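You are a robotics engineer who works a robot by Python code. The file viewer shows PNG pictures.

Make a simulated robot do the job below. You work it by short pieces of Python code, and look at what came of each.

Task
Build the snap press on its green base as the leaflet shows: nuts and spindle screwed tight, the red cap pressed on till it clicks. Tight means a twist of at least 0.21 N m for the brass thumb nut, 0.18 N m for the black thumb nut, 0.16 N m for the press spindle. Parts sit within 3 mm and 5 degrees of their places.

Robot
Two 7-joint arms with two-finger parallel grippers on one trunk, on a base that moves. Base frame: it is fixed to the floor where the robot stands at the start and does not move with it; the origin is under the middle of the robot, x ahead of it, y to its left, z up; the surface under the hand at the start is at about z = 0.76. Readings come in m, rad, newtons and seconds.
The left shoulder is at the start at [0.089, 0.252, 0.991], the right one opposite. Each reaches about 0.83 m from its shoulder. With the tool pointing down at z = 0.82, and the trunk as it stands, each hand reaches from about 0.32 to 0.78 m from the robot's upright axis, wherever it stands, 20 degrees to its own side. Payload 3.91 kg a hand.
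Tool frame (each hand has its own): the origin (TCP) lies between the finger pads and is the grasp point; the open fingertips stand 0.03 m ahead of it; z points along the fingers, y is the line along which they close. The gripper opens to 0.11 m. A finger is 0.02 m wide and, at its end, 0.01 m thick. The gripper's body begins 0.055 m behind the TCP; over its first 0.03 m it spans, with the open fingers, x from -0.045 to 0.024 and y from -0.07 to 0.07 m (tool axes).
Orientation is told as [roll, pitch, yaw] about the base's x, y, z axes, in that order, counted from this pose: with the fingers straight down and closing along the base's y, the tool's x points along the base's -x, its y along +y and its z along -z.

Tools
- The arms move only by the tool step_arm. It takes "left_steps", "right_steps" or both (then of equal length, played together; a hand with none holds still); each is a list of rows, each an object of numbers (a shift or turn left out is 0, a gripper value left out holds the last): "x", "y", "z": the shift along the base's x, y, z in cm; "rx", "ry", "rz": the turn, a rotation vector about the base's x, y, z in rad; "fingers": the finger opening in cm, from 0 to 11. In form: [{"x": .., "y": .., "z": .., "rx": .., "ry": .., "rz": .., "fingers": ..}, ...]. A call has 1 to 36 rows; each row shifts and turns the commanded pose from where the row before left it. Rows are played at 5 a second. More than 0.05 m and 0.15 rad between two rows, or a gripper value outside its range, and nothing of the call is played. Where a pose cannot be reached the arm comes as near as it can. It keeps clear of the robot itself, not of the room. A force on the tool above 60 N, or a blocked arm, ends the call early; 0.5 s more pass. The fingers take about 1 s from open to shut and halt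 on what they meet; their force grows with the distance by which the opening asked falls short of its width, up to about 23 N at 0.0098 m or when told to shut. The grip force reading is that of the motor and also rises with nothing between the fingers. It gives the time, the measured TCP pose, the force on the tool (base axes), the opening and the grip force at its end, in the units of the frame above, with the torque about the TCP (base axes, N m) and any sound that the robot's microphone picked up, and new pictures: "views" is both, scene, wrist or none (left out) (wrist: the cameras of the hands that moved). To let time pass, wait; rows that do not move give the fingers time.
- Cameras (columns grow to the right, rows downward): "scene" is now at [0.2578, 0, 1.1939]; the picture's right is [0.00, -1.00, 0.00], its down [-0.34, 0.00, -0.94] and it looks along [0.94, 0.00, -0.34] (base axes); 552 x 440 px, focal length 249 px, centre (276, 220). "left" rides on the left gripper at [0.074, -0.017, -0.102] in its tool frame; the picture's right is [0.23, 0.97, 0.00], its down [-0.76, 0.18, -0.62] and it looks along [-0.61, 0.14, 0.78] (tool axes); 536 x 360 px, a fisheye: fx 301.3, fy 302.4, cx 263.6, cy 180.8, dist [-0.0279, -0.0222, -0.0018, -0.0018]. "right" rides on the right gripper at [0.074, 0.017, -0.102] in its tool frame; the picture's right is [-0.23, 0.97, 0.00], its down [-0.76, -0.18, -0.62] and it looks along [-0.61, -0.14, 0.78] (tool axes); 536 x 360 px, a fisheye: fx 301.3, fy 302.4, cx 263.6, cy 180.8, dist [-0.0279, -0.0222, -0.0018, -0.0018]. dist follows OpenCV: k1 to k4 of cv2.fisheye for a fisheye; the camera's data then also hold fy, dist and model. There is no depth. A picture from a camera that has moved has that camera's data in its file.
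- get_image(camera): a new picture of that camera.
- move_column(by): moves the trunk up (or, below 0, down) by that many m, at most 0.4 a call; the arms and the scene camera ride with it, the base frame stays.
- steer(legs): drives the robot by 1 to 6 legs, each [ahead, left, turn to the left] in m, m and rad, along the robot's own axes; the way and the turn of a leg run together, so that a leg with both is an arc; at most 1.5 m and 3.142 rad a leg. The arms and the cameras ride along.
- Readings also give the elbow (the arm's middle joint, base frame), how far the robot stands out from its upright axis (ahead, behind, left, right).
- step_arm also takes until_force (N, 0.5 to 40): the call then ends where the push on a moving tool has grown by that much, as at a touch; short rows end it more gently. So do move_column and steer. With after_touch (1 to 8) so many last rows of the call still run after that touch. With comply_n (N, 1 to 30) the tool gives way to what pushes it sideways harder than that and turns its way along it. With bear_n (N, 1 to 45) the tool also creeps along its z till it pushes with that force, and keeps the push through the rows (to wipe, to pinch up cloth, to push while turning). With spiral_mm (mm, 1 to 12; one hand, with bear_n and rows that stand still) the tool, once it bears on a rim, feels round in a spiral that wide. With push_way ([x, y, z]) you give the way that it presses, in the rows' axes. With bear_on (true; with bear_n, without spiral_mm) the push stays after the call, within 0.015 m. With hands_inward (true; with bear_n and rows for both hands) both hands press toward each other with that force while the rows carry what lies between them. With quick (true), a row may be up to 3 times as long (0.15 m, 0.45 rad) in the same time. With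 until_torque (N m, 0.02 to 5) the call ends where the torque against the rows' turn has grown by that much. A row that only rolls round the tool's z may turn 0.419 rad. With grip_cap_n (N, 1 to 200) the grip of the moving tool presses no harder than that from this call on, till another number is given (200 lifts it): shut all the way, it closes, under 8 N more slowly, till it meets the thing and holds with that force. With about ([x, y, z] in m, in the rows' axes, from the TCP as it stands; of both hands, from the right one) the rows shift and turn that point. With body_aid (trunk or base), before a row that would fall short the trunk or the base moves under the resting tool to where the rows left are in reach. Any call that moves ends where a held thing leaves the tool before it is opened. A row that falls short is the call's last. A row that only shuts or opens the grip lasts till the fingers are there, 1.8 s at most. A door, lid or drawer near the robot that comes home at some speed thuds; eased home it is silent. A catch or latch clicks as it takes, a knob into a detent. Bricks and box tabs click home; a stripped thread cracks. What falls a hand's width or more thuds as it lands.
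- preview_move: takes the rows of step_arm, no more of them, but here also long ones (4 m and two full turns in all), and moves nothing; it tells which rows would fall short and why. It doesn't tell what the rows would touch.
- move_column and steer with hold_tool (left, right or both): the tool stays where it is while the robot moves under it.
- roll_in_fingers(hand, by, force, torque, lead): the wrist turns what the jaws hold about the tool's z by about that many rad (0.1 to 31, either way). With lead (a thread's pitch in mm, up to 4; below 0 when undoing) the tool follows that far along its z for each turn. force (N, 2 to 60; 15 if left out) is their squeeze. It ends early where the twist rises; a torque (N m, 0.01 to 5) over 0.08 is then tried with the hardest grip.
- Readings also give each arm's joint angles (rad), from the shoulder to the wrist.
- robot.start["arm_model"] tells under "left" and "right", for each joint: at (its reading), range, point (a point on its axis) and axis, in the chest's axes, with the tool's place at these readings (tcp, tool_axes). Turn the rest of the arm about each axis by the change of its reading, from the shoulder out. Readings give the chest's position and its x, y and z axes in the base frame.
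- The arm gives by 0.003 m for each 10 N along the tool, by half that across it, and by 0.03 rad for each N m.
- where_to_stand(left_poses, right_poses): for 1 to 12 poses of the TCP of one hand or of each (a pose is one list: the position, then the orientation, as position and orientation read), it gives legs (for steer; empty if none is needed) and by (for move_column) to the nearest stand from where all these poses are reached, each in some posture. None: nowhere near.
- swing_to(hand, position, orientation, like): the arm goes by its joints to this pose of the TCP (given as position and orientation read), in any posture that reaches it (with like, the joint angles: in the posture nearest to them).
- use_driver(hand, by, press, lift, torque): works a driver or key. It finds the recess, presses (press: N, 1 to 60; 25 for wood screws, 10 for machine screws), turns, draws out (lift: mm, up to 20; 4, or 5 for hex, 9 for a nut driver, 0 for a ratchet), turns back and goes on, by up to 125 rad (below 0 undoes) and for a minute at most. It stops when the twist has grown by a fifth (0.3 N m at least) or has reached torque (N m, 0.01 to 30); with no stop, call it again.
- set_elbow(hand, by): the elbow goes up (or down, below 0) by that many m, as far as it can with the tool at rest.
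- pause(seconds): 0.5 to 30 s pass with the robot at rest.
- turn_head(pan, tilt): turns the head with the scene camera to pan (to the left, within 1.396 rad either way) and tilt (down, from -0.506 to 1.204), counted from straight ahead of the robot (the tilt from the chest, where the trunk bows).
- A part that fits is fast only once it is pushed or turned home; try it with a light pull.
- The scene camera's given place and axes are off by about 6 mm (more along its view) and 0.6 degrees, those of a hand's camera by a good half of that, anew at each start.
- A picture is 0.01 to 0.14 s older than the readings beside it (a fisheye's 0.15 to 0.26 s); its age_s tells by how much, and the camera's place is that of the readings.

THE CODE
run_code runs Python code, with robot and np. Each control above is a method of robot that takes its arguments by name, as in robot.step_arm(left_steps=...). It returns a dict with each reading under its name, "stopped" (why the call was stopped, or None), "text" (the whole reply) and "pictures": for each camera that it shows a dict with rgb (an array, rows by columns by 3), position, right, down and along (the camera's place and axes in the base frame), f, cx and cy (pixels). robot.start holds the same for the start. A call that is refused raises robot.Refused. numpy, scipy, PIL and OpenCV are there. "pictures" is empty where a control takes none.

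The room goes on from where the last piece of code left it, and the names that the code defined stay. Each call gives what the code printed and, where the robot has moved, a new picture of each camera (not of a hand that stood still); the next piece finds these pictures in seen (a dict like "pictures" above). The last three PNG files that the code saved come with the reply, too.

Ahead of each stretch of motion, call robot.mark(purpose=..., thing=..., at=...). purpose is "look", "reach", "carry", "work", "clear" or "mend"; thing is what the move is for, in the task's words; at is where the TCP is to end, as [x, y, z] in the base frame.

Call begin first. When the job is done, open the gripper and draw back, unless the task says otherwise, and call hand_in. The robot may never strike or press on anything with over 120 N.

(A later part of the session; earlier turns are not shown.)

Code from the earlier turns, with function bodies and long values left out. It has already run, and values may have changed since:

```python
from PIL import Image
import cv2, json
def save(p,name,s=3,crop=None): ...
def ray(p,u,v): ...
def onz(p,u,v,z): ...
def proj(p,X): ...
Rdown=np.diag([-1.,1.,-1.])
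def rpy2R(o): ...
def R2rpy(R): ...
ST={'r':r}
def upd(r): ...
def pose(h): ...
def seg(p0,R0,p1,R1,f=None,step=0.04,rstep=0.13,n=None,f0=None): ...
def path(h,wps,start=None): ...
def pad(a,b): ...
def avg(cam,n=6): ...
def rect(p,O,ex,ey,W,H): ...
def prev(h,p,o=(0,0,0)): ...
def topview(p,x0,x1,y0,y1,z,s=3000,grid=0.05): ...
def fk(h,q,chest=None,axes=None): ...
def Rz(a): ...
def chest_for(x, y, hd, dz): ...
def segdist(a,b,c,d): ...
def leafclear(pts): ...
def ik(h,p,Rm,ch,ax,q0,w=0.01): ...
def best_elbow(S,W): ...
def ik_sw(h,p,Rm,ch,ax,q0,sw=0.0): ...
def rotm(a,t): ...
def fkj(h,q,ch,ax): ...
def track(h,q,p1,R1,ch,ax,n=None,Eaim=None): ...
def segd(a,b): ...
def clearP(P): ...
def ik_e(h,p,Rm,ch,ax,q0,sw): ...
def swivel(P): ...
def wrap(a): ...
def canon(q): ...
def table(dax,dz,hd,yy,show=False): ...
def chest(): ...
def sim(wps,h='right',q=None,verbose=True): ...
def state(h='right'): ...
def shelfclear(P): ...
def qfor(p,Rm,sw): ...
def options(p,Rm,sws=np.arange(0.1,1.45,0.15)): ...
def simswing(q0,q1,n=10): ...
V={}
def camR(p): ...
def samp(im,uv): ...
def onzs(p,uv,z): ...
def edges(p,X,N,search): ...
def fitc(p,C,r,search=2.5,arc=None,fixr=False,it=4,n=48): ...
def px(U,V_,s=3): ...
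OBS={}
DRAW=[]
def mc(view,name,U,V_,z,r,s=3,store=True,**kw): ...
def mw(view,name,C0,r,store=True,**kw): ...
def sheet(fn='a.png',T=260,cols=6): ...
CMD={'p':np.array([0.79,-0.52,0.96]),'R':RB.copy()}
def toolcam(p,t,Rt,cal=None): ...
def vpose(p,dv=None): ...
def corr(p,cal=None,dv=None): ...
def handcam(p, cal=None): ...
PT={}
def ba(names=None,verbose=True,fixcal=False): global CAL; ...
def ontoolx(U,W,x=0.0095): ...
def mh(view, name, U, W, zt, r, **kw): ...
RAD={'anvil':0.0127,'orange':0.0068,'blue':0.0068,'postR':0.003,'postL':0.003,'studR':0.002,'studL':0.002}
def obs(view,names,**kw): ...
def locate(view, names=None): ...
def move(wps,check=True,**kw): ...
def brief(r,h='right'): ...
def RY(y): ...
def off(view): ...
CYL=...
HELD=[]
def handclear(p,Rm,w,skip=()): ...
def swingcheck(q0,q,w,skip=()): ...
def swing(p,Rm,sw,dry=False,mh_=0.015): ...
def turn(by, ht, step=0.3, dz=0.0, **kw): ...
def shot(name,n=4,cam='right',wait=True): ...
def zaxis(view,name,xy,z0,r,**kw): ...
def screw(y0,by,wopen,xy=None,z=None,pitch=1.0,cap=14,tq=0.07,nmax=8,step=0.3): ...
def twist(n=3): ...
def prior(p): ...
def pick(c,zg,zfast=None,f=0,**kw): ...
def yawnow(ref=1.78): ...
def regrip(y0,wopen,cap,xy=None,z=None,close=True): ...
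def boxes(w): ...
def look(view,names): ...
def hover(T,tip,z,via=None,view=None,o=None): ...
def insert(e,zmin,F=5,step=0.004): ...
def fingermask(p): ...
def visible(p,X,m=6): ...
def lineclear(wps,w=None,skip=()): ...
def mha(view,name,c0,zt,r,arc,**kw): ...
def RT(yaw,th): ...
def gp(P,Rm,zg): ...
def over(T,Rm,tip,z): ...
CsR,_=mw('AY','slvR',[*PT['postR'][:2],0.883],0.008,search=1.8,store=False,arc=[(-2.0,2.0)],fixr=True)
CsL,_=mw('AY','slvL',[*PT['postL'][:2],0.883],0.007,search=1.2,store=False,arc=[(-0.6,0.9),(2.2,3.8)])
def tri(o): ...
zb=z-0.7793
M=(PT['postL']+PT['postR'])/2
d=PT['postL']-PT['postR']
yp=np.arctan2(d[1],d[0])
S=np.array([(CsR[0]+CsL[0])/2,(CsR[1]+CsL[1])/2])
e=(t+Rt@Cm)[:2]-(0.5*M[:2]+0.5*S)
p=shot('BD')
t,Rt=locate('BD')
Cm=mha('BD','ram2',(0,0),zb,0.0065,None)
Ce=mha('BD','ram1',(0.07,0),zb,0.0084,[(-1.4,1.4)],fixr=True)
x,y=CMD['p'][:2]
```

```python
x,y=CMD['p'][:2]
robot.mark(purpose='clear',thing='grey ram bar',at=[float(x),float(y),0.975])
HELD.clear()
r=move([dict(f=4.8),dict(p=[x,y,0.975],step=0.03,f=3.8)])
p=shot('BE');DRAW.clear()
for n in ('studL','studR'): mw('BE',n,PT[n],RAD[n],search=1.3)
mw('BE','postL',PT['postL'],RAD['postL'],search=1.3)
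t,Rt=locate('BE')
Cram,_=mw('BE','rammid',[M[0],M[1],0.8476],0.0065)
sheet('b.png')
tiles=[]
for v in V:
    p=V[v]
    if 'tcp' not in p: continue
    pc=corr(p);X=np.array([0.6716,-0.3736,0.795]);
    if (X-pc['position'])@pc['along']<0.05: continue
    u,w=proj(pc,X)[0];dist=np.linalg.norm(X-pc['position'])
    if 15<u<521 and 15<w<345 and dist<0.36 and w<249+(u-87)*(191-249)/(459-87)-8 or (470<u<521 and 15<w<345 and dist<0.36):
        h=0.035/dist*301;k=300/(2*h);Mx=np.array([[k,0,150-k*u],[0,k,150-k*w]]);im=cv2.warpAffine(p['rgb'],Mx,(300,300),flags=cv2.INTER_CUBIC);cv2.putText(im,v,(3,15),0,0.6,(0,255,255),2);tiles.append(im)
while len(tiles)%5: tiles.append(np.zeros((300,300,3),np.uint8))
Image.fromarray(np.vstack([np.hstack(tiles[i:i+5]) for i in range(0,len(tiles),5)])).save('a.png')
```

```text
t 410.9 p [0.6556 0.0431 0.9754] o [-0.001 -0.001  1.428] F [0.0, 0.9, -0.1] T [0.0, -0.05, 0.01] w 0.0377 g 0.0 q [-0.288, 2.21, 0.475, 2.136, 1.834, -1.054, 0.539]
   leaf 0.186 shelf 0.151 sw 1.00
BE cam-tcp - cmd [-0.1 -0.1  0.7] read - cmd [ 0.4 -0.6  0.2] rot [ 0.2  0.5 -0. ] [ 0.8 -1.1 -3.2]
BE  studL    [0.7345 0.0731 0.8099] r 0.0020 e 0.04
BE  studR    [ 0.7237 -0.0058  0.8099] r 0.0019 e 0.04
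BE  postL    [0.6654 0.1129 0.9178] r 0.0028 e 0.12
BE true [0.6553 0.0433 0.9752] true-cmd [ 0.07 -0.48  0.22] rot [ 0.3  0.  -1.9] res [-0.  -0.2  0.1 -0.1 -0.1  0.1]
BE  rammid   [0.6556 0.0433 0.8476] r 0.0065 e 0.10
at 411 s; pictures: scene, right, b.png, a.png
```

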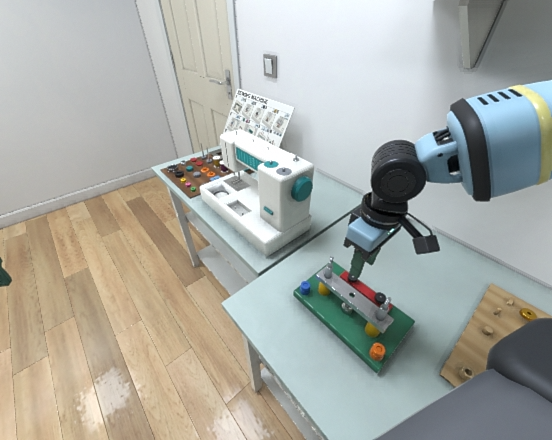

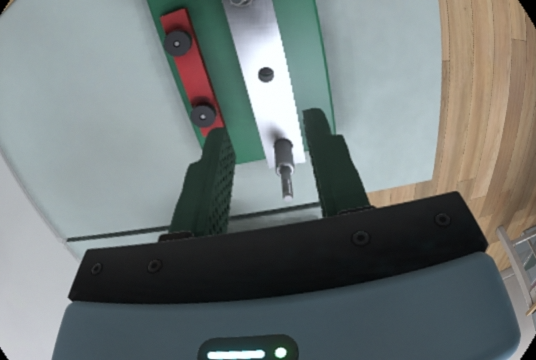

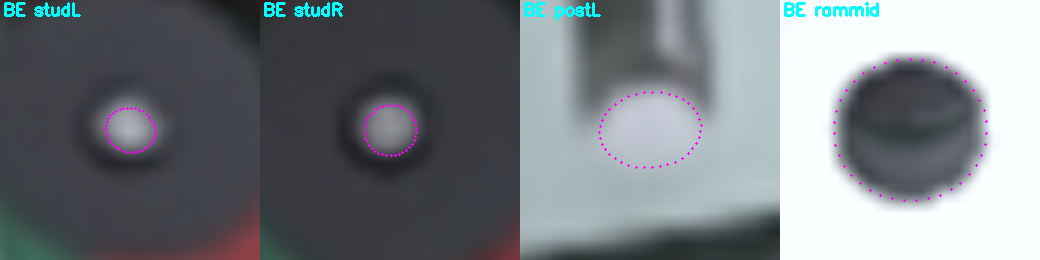

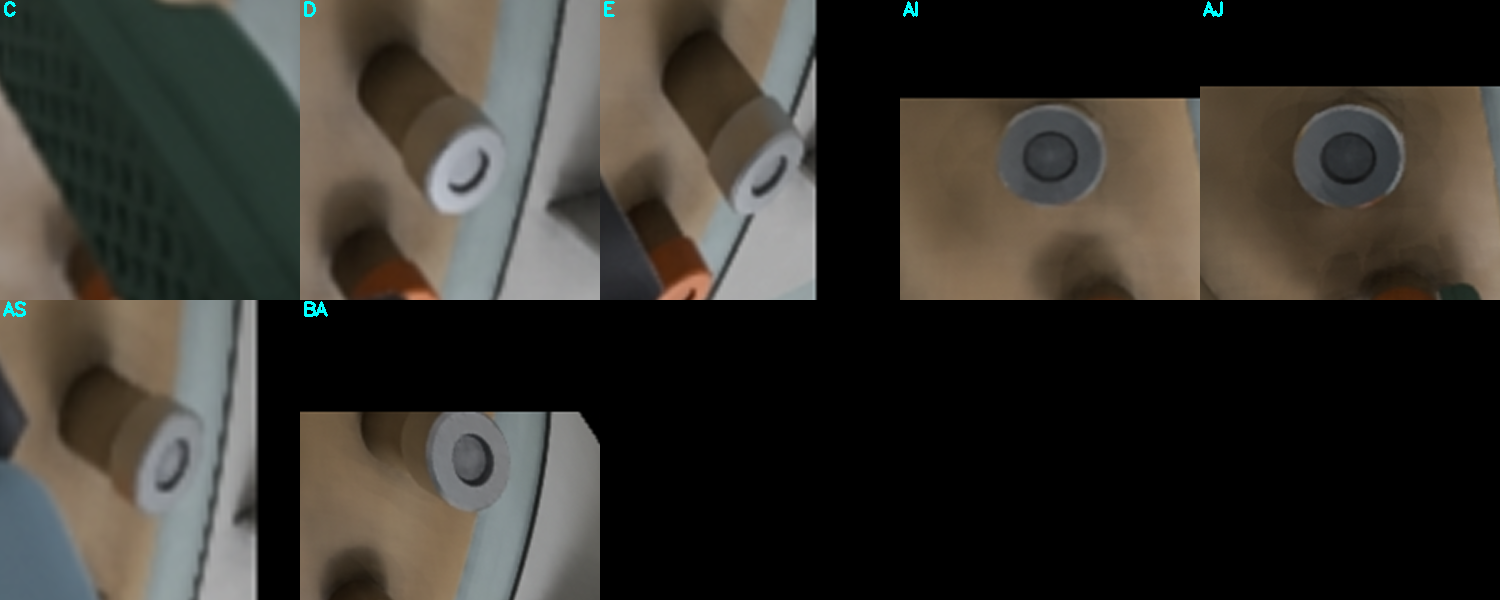

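```python
PT['rammid']=Cram;RAD['rammid']=0.0065
DRAW.clear();OBS.pop('updie',None)
for v in ('D','E','AI','AJ','AS','BA'):
    mw(v,'updie',[0.6716,-0.3736,0.8045],0.0115,search=3)
X,res=tri(OBS['updie']);print(X,res)
DRAW.clear()
for v in ('D','E','AI','AJ','AS','BA'):
    mw(v,'updie',X,0.0115,search=1.5)
X,res=tri(OBS['updie']);print(X,res);PT['updie']=X;RAD['updie']=0.0115
sheet('b.png')
def rings(v,c,lst,h=0.03,T=600):
    pc=corr(V[v]);X=np.array([c[0],c[1],np.mean([z for z,_ in lst])]);u,w=proj(pc,X)[0];dist=np.linalg.norm(X-pc['position']);hh=h/dist*301;k=T/(2*hh)
    im=cv2.warpAffine(V[v]['rgb'],np.array([[k,0,T/2-k*u],[0,k,T/2-k*w]]),(T,T),flags=cv2.INTER_CUBIC);a=np.linspace(0,6.283,50)
    for z,r_ in lst:
        for x in (proj(pc,np.stack([c[0]+r_*np.cos(a),c[1]+r_*np.sin(a),0*a+z],1))-[u,w])*k+T/2: cv2.circle(im,(int(round(x[0])),int(round(x[1]))),1,(255,0,255),-1)
    cv2.putText(im,v,(3,15),0,0.6,(0,255,255),2);return im
Image.fromarray(np.hstack([rings(v,X,[(X[2],0.012),(X[2]-0.012,0.012),(0.7645,0.0095)],T=520) for v in ('D','E','AS')])).save('a.png')
for yw in (1.43,):
    options([X[0],X[1],0.88],RY(yw),[0.3,0.4,0.5,0.6]);options([X[0],X[1],0.827],RY(yw),[0.3,0.4,0.5])
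```

```text
D   updie    [ 0.6726 -0.375   0.8045] r 0.0109 e 0.12
E   updie    [ 0.6721 -0.3755  0.8045] r 0.0112 e 0.20
AI  updie    [ 0.6714 -0.3739  0.8045] r 0.0113 e 0.12
AJ  updie    [ 0.6717 -0.3739  0.8045] r 0.0113 e 0.12
AS  updie    [ 0.6717 -0.3745  0.8045] r 0.0116 e 0.31
BA  updie    [ 0.6715 -0.3734  0.8045] r 0.0111 e 0.12
[ 0.6714 -0.3738  0.8038] {'D': array([0.6, 0.2]), 'E': array([-0.3,  0.6]), 'AI': array([ 0.1, -0.1]), 'AJ': array([ 1. , -0.4]), 'AS': array([-0.2,  0.2]), 'BA': array([-0.8, -1.5])}
D   updie    [ 0.6721 -0.3743  0.8038] r 0.0110 e 0.12
E   updie    [ 0.6712 -0.3743  0.8038] r 0.0112 e 0.20
AI  updie    [ 0.6715 -0.3738  0.8038] r 0.0114 e 0.12
AJ  updie    [ 0.6718 -0.3738  0.8038] r 0.0114 e 0.12
AS  updie    [ 0.6711 -0.3739  0.8038] r 0.0116 e 0.31
BA  updie    [ 0.6717 -0.3737  0.8038] r 0.0119 e 0.08
[ 0.6715 -0.3739  0.8037] {'D': array([0.4, 0.1]), 'E': array([-0.5,  0.4]), 'AI': array([-0.1, -0.2]), 'AJ': array([ 0.7, -0.6]), 'AS': array([-0.3,  0.2]), 'BA': array([ 0.3, -0.4])}
 sw 0.30 [ 0.83  2.38 -1.76  2.4   1.35 -0.29 -0.23] margin 0.11 j4 leaf 0.118 shelf 0.222
 sw 0.40 [ 0.95  2.4  -1.8   2.4   1.38 -0.38 -0.29] margin 0.11 j4 leaf 0.118 shelf 0.234
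 sw 0.50 [ 1.07  2.42 -1.83  2.4   1.39 -0.48 -0.34] margin 0.11 j4 leaf 0.118 shelf 0.248
 sw 0.60 [ 1.18  2.45 -1.86  2.4   1.39 -0.57 -0.37] margin 0.11 j4 leaf 0.118 shelf 0.262
 sw 0.30 [ 0.93  2.21 -1.88  2.32  0.97 -0.32  0.12] margin 0.19 j4 leaf 0.111 shelf 0.200
 sw 0.40 [ 1.07  2.24 -1.94  2.32  1.07 -0.4  -0.02] margin 0.19 j4 leaf 0.110 shelf 0.215
 sw 0.50 [ 1.2   2.27 -2.    2.32  1.12 -0.48 -0.12] margin 0.19 j4 leaf 0.108 shelf 0.232
at 411 s; pictures: b.png, a.png
```

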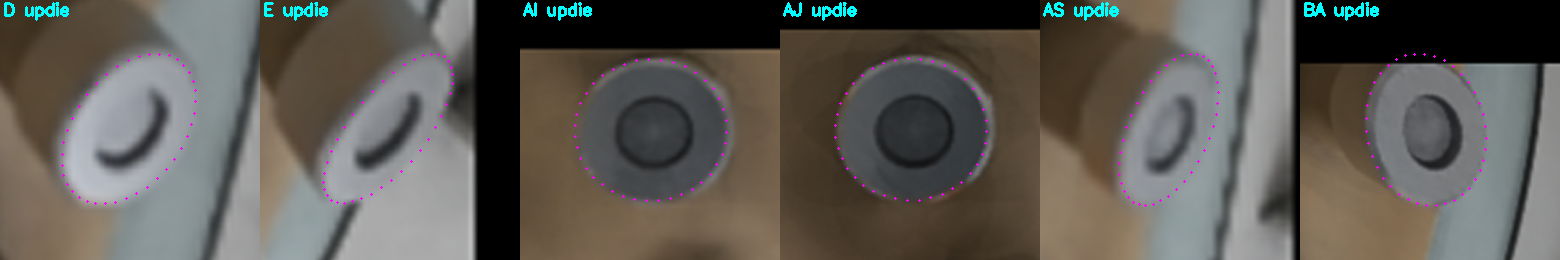

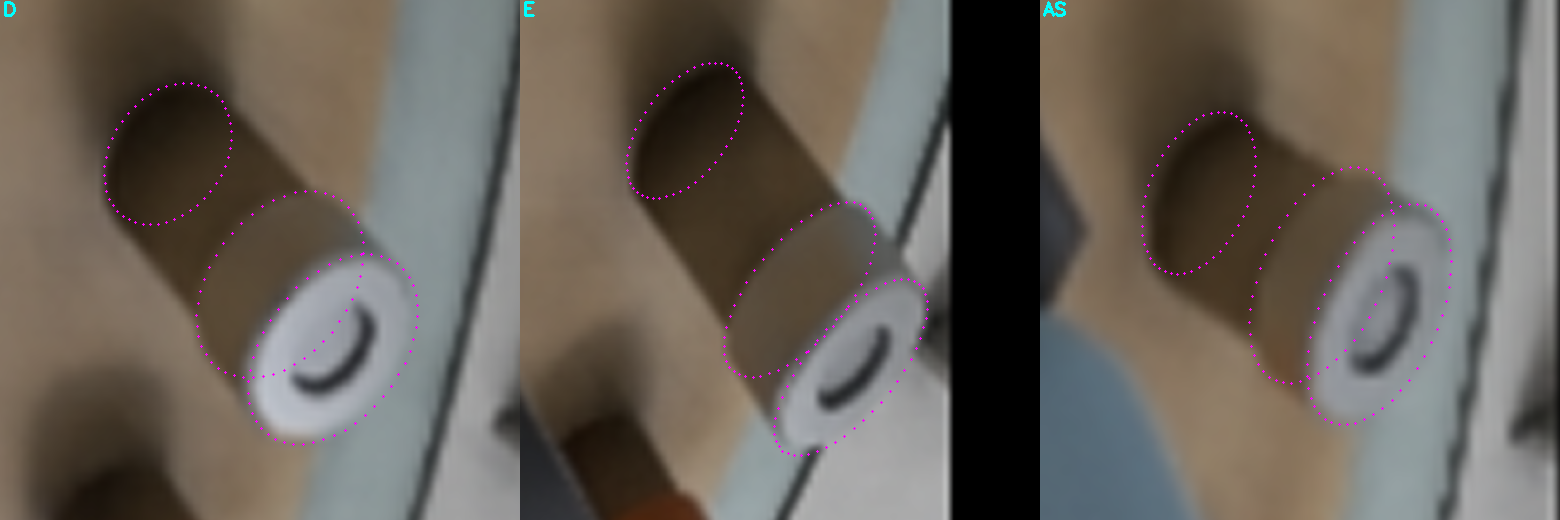

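```python
c=PT['updie']
robot.mark(purpose='reach',thing='steel upper die',at=[float(c[0]),float(c[1]),0.826])
swing([c[0],c[1],0.875],RY(1.43),0.45,dry=True)
q,_=qfor([c[0],c[1],0.875],RY(1.43),0.45);simswing(ST['r']['right_joint angles'],q,10)
```

```text
swing leaf 0.116 sink 0.000 (0.0283, 'postR/finger') [ 1.02  2.4  -1.83  2.39  1.35 -0.43 -0.29]
   [0.655 0.043 0.975] tilt nan leaf 0.186 shelf 0.151 [ 0.73 -0.22  1.31]
   [0.689 0.01  0.963] tilt 0.07 leaf 0.190 shelf 0.150 [ 0.73 -0.23  1.33]
   [ 0.721 -0.03   0.956] tilt 0.14 leaf 0.193 shelf 0.152 [ 0.72 -0.25  1.34]
   [ 0.749 -0.075  0.952] tilt 0.19 leaf 0.195 shelf 0.158 [ 0.71 -0.28  1.36]
   [ 0.769 -0.125  0.948] tilt 0.22 leaf 0.196 shelf 0.166 [ 0.69 -0.3   1.37]
   [ 0.78  -0.177  0.945] tilt 0.23 leaf 0.198 shelf 0.172 [ 0.68 -0.33  1.37]
   [ 0.78  -0.228  0.938] tilt 0.23 leaf 0.188 shelf 0.180 [ 0.67 -0.36  1.38]
   [ 0.769 -0.277  0.928] tilt 0.20 leaf 0.181 shelf 0.190 [ 0.65 -0.39  1.38]
   [ 0.746 -0.319  0.914] tilt 0.15 leaf 0.168 shelf 0.203 [ 0.63 -0.42  1.37]
   [ 0.713 -0.352  0.896] tilt 0.09 leaf 0.147 shelf 0.220 [ 0.61 -0.45  1.36]
   [ 0.672 -0.374  0.875] tilt nan leaf 0.116 shelf 0.239 [ 0.59 -0.47  1.35]
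at 411 s; pictures: none, as the robot has not moved
```

```python
r=swing([c[0],c[1],0.875],RY(1.43),0.45)
DRAW.clear()
t,Rt=look('BF',['updie','peg3','peg4','g3','g2','wheel'])
save(V['BF'],'a.png',3);sheet('b.png')
```

```text
swing leaf 0.116 sink 0.000 (0.0283, 'postR/finger') [ 1.02  2.4  -1.83  2.39  1.35 -0.43 -0.29]
t 416.1 p [ 0.6722 -0.3735  0.8747] o [-0.002  0.003  1.436] F [1.2, 0.1, 0.2] T [-0.02, 0.02, 0.03] w 0.0377 g 0.0 q [0.937, 2.375, -1.805, 2.391, 1.325, -0.368, -0.243]
   leaf 0.116 shelf 0.230 sw 0.38
BF cam-tcp - cmd [ 0.9 -0.4 -0.7] read - cmd [ 0.7  0.4 -0.3] rot [-3.1 -1.9  5.5] [-5.2 -1.3  6. ]
BF  updie    [ 0.6712 -0.3732  0.8037] r 0.0111 e 0.07
BF  peg3     [ 0.8094 -0.3529  0.7749] r 0.0075 e 0.06
BF  peg4     [ 0.8032 -0.4018  0.7738] r 0.0075 e 0.07
BF  g3       [ 0.8979 -0.3577  0.7821] r 0.0041 e 0.09
BF  g2       [ 0.9034 -0.4277  0.7854] r 0.0062 e 0.13
BF  wheel    [ 0.7447 -0.4542  0.782 ] r 0.0058 e 0.18
BF true [ 0.6723 -0.3746  0.8745] true-cmd [ 0.74 -0.65 -0.52] rot [-4.5 -1.   6.4] res [-0.5 -0.1  0.1 -0.2 -0.8 -0.2  0.6  0.   0.5  0.2  0.1  0.1]
at 417 s; pictures: scene, right, a.png, b.png
```

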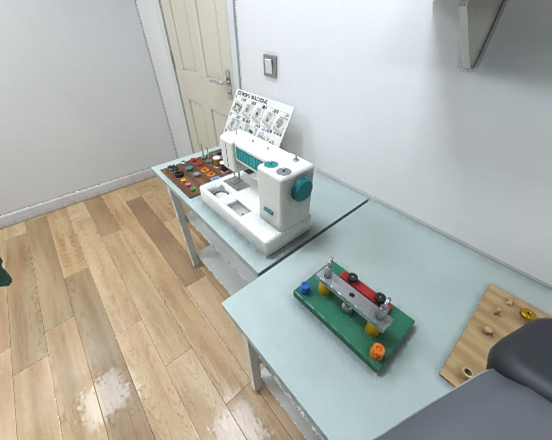

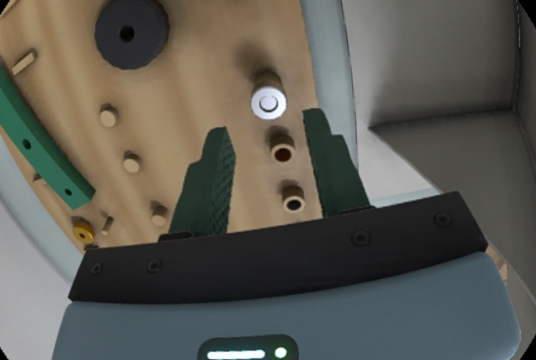

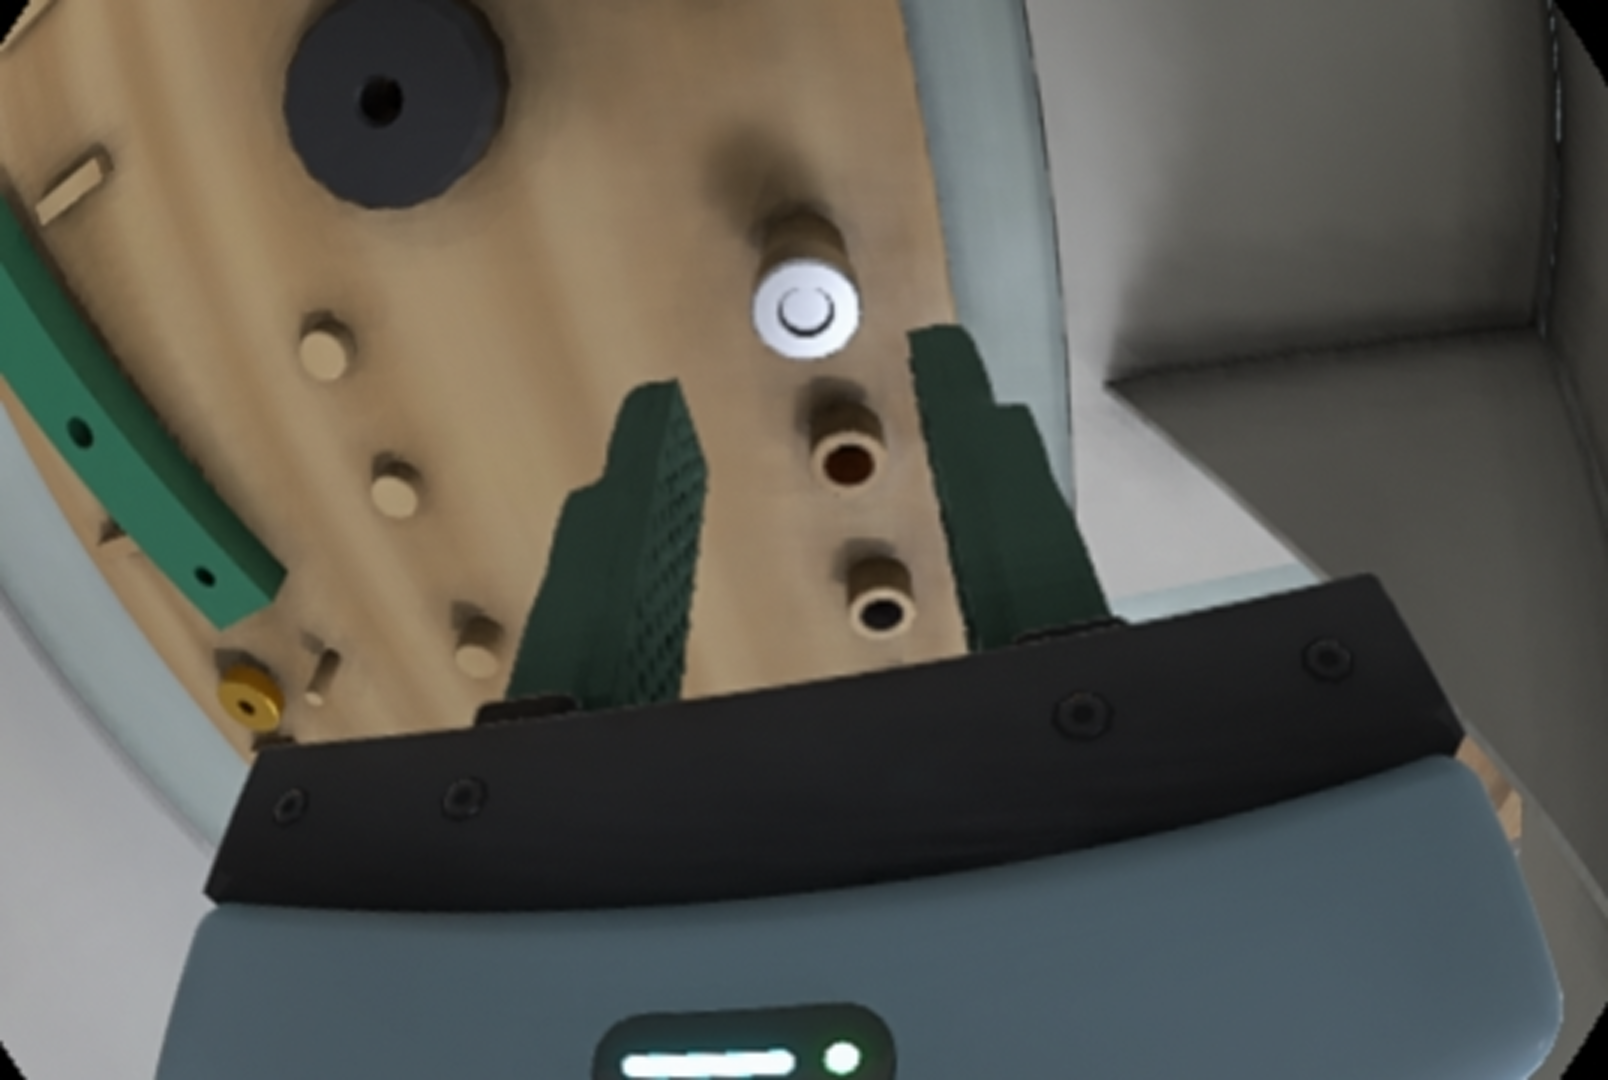

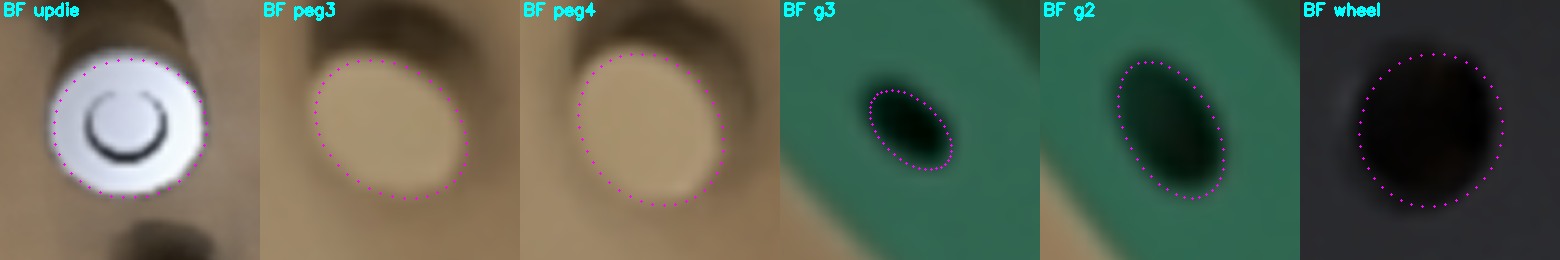

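```python
c=PT['updie']-0.7*off('BF')
r=pick(c,0.8262,zfast=0.845)
CYL.pop('updie');x,y,z=CMD['p'];zd=z-PT['updie'][2]
robot.mark(purpose='carry',thing='steel upper die',at=[float(Cram[0]),float(Cram[1]),0.882])
assert 0.021<r['right_width']<0.026
r=move([dict(p=[x,y,z+0.034],step=0.009),dict(p=[x+0.06,y+0.02,0.95],step=0.03)])
HELD.append(('die',(-0.012,-0.012,0.022),(0.012,0.012,0.062)))
p=shot('BG');DRAW.clear()
Cd=mha('BG','updie',(0,0),zd,0.0112,None)
sheet('b.png');save(p,'a.png',8,crop=(210,80,330,200))
swing([Cram[0],Cram[1],1.0],RY(yp),1.05,dry=True)
swing([Cram[0],Cram[1]-0.0,0.99],RY(yp),1.05,dry=True)
```

```text
t 417.5 p [ 0.6712 -0.3731  0.8448] o [-0.002  0.005  1.436] F [-0.7, -0.3, 0.0] T [0.01, 0.0, 0.02] w 0.0377 g 0.1 q [1.049, 2.295, -1.902, 2.354, 1.154, -0.414, -0.11]
   leaf 0.109 shelf 0.223 sw 0.42
t 418.6 p [ 0.6714 -0.3716  0.8255] o [0.    0.003 1.436] F [-0.5, 0.1, -0.1] T [0.0, -0.01, 0.01] w 0.0377 g 0.1 q [1.107, 2.241, -1.96, 2.323, 1.07, -0.428, -0.042]
   leaf 0.108 shelf 0.219 sw 0.43
t 419.4 p [ 0.6714 -0.3717  0.8256] o [-0.003  0.002  1.429] F [-0.7, -0.5, 0.4] T [-0.02, 0.0, -0.01] w 0.0228 g 22.9 q [1.108, 2.241, -1.96, 2.323, 1.07, -0.428, -0.037]
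   leaf 0.108 shelf 0.219 sw 0.43
t 421.5 p [ 0.7311 -0.3525  0.9509] o [-0.001  0.002  1.429] F [0.3, 0.0, -0.3] T [0.01, 0.01, -0.01] w 0.0228 g 22.5 q [0.965, 2.515, -1.515, 2.292, 1.93, -0.632, -0.705]
   leaf 0.198 shelf 0.222 sw 0.59
BG cam-tcp - cmd [ 0.3  0.4 -1. ] read - cmd [0.1 0.9 0.6] rot [-4.   0.3  0.4] [-2.4 -2.7 -1. ]
BG updie tool [-0.     -0.      0.0225] r 0.0110 e 0.05
swing leaf 0.186 sink 0.000 (0.0337, 'postR/die') [-0.25  2.18  0.52  2.13  1.88 -1.14  0.52]
swing leaf 0.185 sink 0.000 (0.0316, 'postR/die') [-0.28  2.18  0.53  2.13  1.85 -1.12  0.53]
at 422 s; pictures: scene, right, b.png, a.png
```

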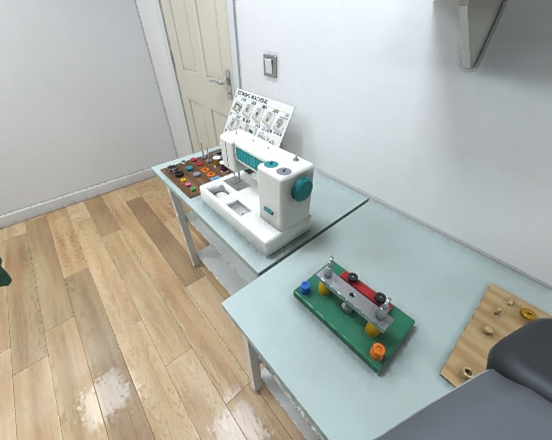

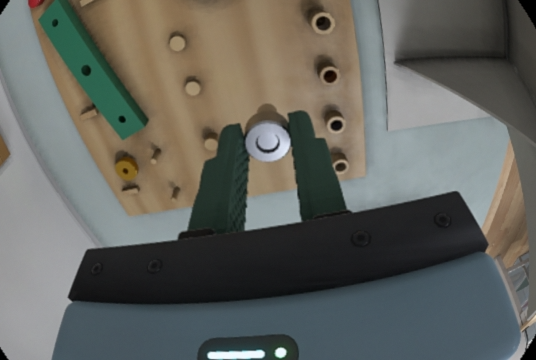

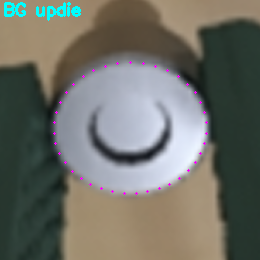

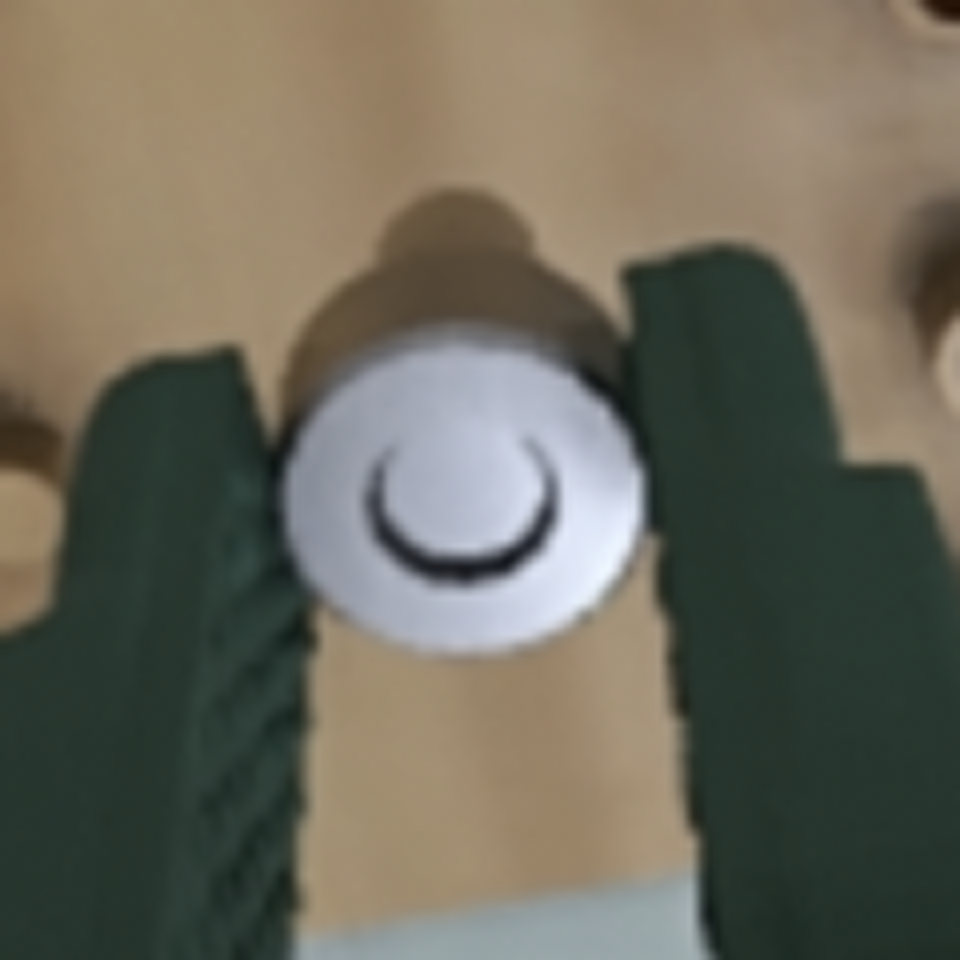

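```python
hc=handcam(V['BG'])
for zt_ in (0.05,0.055,0.06): print(zt_,proj(hc,Rdown@np.array([0.006,0,zt_])))
r=swing([Cram[0],Cram[1],0.965],RY(yp),1.0)
p=shot('BH');DRAW.clear()
for n in ('studL','studR'): mw('BH',n,PT[n],RAD[n],search=1.3)
mw('BH','rammid',PT['rammid'],0.0065)
t,Rt=locate('BH')
Cd=mha('BH','updie',(0,0),zd,0.0112,None)
sheet('b.png');save(p,'a.png',3)
```

```text
0.05 [[264.564  108.0846]]
0.055 [[264.5328 104.4418]]
0.06 [[264.5031 100.9864]]
swing leaf 0.185 sink 0.000 (0.0287, 'postR/finger') [-0.32  2.21  0.49  2.13  1.81 -1.05  0.55]
t 426.3 p [0.6547 0.0428 0.9651] o [-0.003 -0.001  1.436] F [-1.4, 0.6, -0.7] T [-0.01, -0.01, 0.02] w 0.0228 g 22.6 q [-0.323, 2.218, 0.473, 2.133, 1.81, -1.03, 0.548]
   leaf 0.187 shelf 0.151 sw 0.98
BH cam-tcp - cmd [-0.6 -0.1  0.2] read - cmd [-0.8 -0.5  0.1] rot [-0.8 -2.   4.4] [ 0.6 -3.1  4.8]
BH  studL    [0.7351 0.0727 0.8099] r 0.0018 e 0.07
BH  studR    [ 0.7239 -0.0063  0.8099] r 0.0019 e 0.05
BH  rammid   [0.6558 0.0433 0.8476] r 0.0064 e 0.08
BH true [0.6551 0.0432 0.9649] true-cmd [-0.55 -0.11 -0.13] rot [-0.2 -2.2  4.8] res [-0.1 -0.1  0.4 -0.1 -0.1  0.1]
BH updie tool [-0.0001 -0.      0.0225] r 0.0111 e 0.07
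at 427 s; pictures: scene, right, b.png, a.png
```

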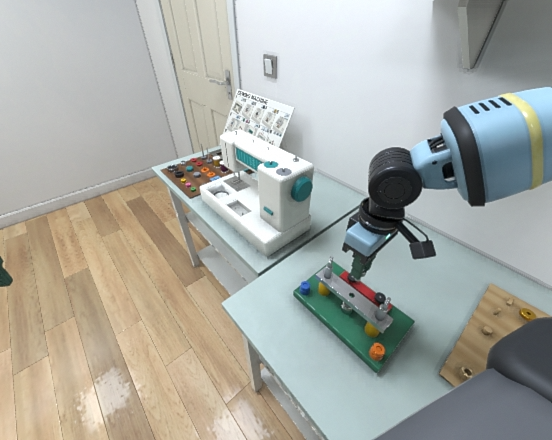

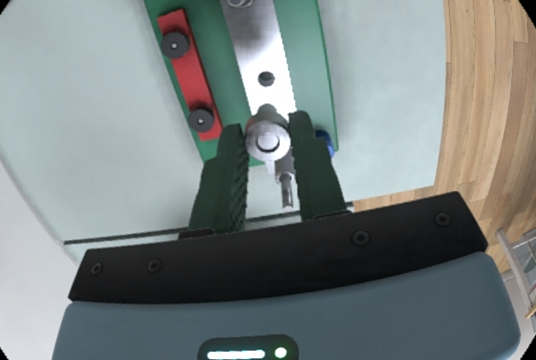

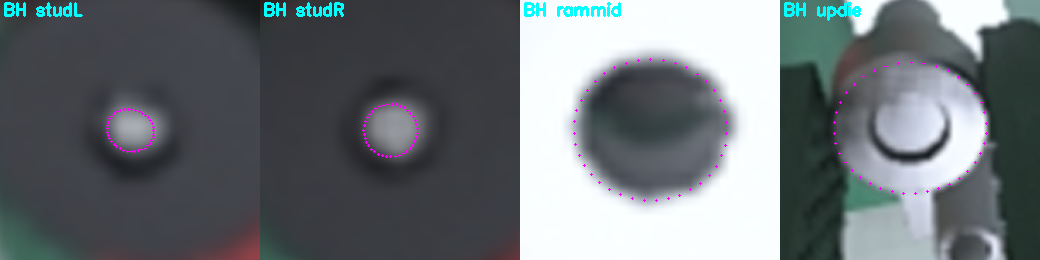

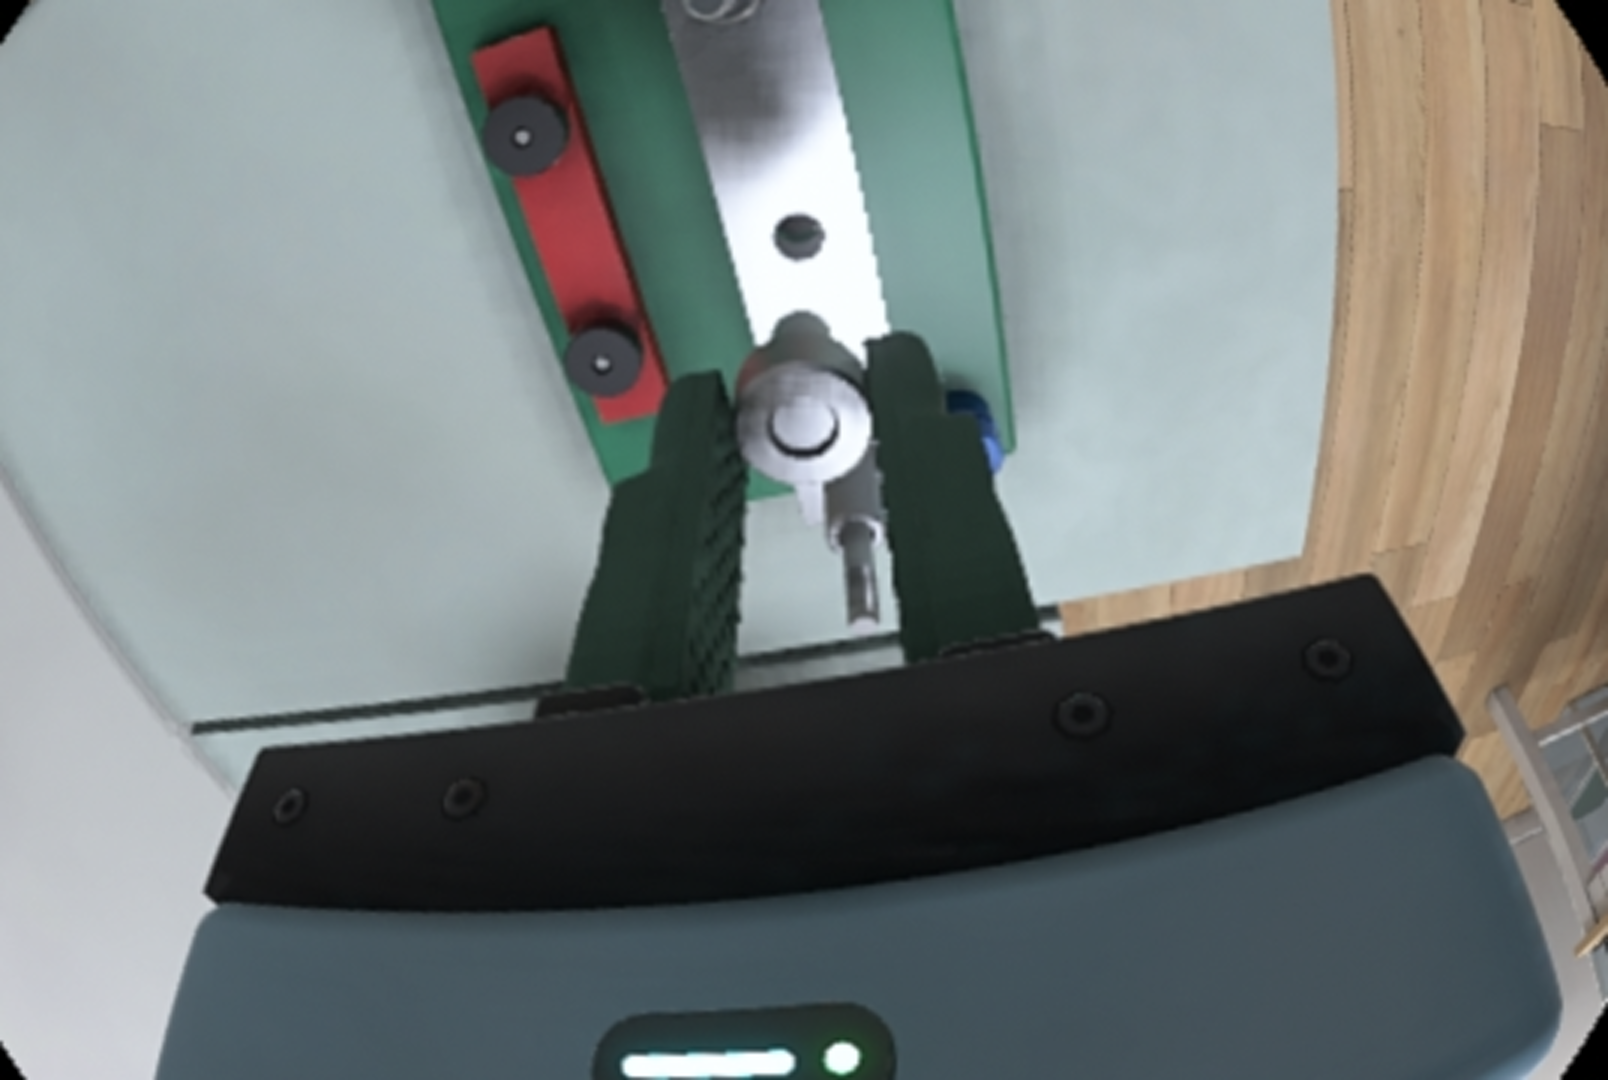

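```python
e=t+Rt@np.array([Cd[0],Cd[1],0.058])-PT['rammid'];print(e)
x,y=CMD['p'][:2]-e[:2]
r=move([dict(p=[x,y,0.914],step=0.017),dict(p=[x,y,0.878],step=0.004)],until_force=4.5)
```

```text
[-0.0004 -0.      0.0593]
t 431.5 p [0.6546 0.0434 0.8825] o [-0.003 -0.001  1.436] F [0.8, 0.2, 0.6] T [0.0, -0.02, 0.02] w 0.0228 g 23.2 q [-0.546, 2.278, 0.438, 2.086, 1.637, -0.841, 0.644] stopped in row 14 (right hand): the force on the tool changed by as much as was asked; the commanded pose now lies on the row's line, as far along as the tool got
   leaf 0.180 shelf 0.166 sw 0.88
at 432 s; pictures: scene, right
```

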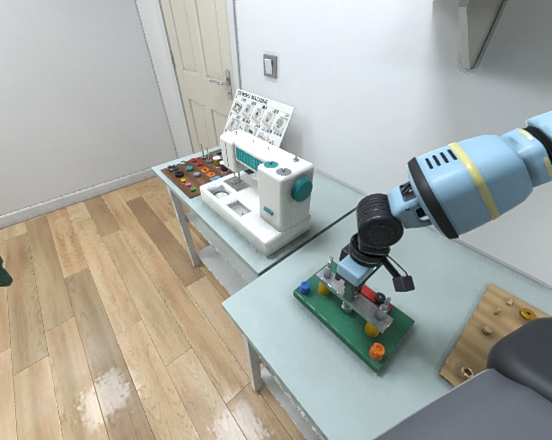

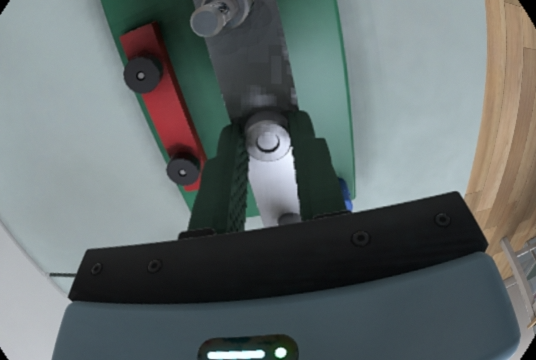

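```python
x,y=CMD['p'][:2]
robot.mark(purpose='clear',thing='steel upper die',at=[float(x),float(y),0.965])
HELD.clear()
r=move([dict(f=3.4),dict(p=[x,y,0.965],step=0.03,f=5.2)])
d=PT['g3']-PT['g1'];yg=np.arctan2(d[1],d[0]);tg=-np.arcsin(d[2]/np.linalg.norm(d));print(yg,tg,np.linalg.norm(d))
Rg=RT(yg,tg);c=PT['g2']
robot.mark(purpose='reach',thing='green top bar',at=[float(v) for v in gp(c,Rg,0.019)])
r=swing(gp(c,Rg,0.085),Rg,0.55)
DRAW.clear()
t,Rt=look('BI',['g1','g2','g3','peg3','peg4','brass1','updie'][:-1])
save(V['BI'],'a.png',3);sheet('b.png')
```

```text
t 433.0 p [0.6561 0.0435 0.9653] o [-0.002  0.     1.426] F [-0.4, 0.3, -0.1] T [0.03, 0.02, 0.0] w 0.0515 g 0.0 q [-0.319, 2.22, 0.464, 2.133, 1.81, -1.023, 0.553]
   leaf 0.187 shelf 0.151 sw 0.98
1.6428390359300085 0.04784426128119344 0.1400250028550866
swing leaf 0.180 sink 0.000 (0.0446, 'postR/finger') [ 0.98  2.04 -1.6   1.49  2.22 -0.75 -1.37]
t 437.5 p [ 0.903  -0.4243  0.8706] o [-0.004  0.049  1.645] F [-0.2, -0.8, -0.1] T [0.02, 0.01, 0.02] w 0.0515 g 0.0 q [0.99, 2.046, -1.609, 1.492, 2.21, -0.754, -1.37]
   leaf 0.179 shelf 0.182 sw 0.56
BI cam-tcp - cmd [ 0.8 -0.3 -0.4] read - cmd [ 1.1 -0.3  0.4] rot [ 0.3 -3.8  2.3] [-0.9 -4.1  2.4]
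BI  g2       [ 0.9019 -0.4282  0.7854] r 0.0063 e 0.07
BI  g3       [ 0.8968 -0.3584  0.7821] r 0.0043 e 0.10
BI  peg3     [ 0.8112 -0.3541  0.7749] r 0.0072 e 0.12
BI  peg4     [ 0.8037 -0.4026  0.7738] r 0.0075 e 0.09
BI true [ 0.9023 -0.4241  0.8712] true-cmd [ 0.41 -0.33  0.85] rot [-0.4 -3.8  3.3] res [ 0.2 -0.1  0.9 -0.4 -0.3  0.4 -0.5  0.1]
at 438 s; pictures: scene, right, a.png, b.png
```

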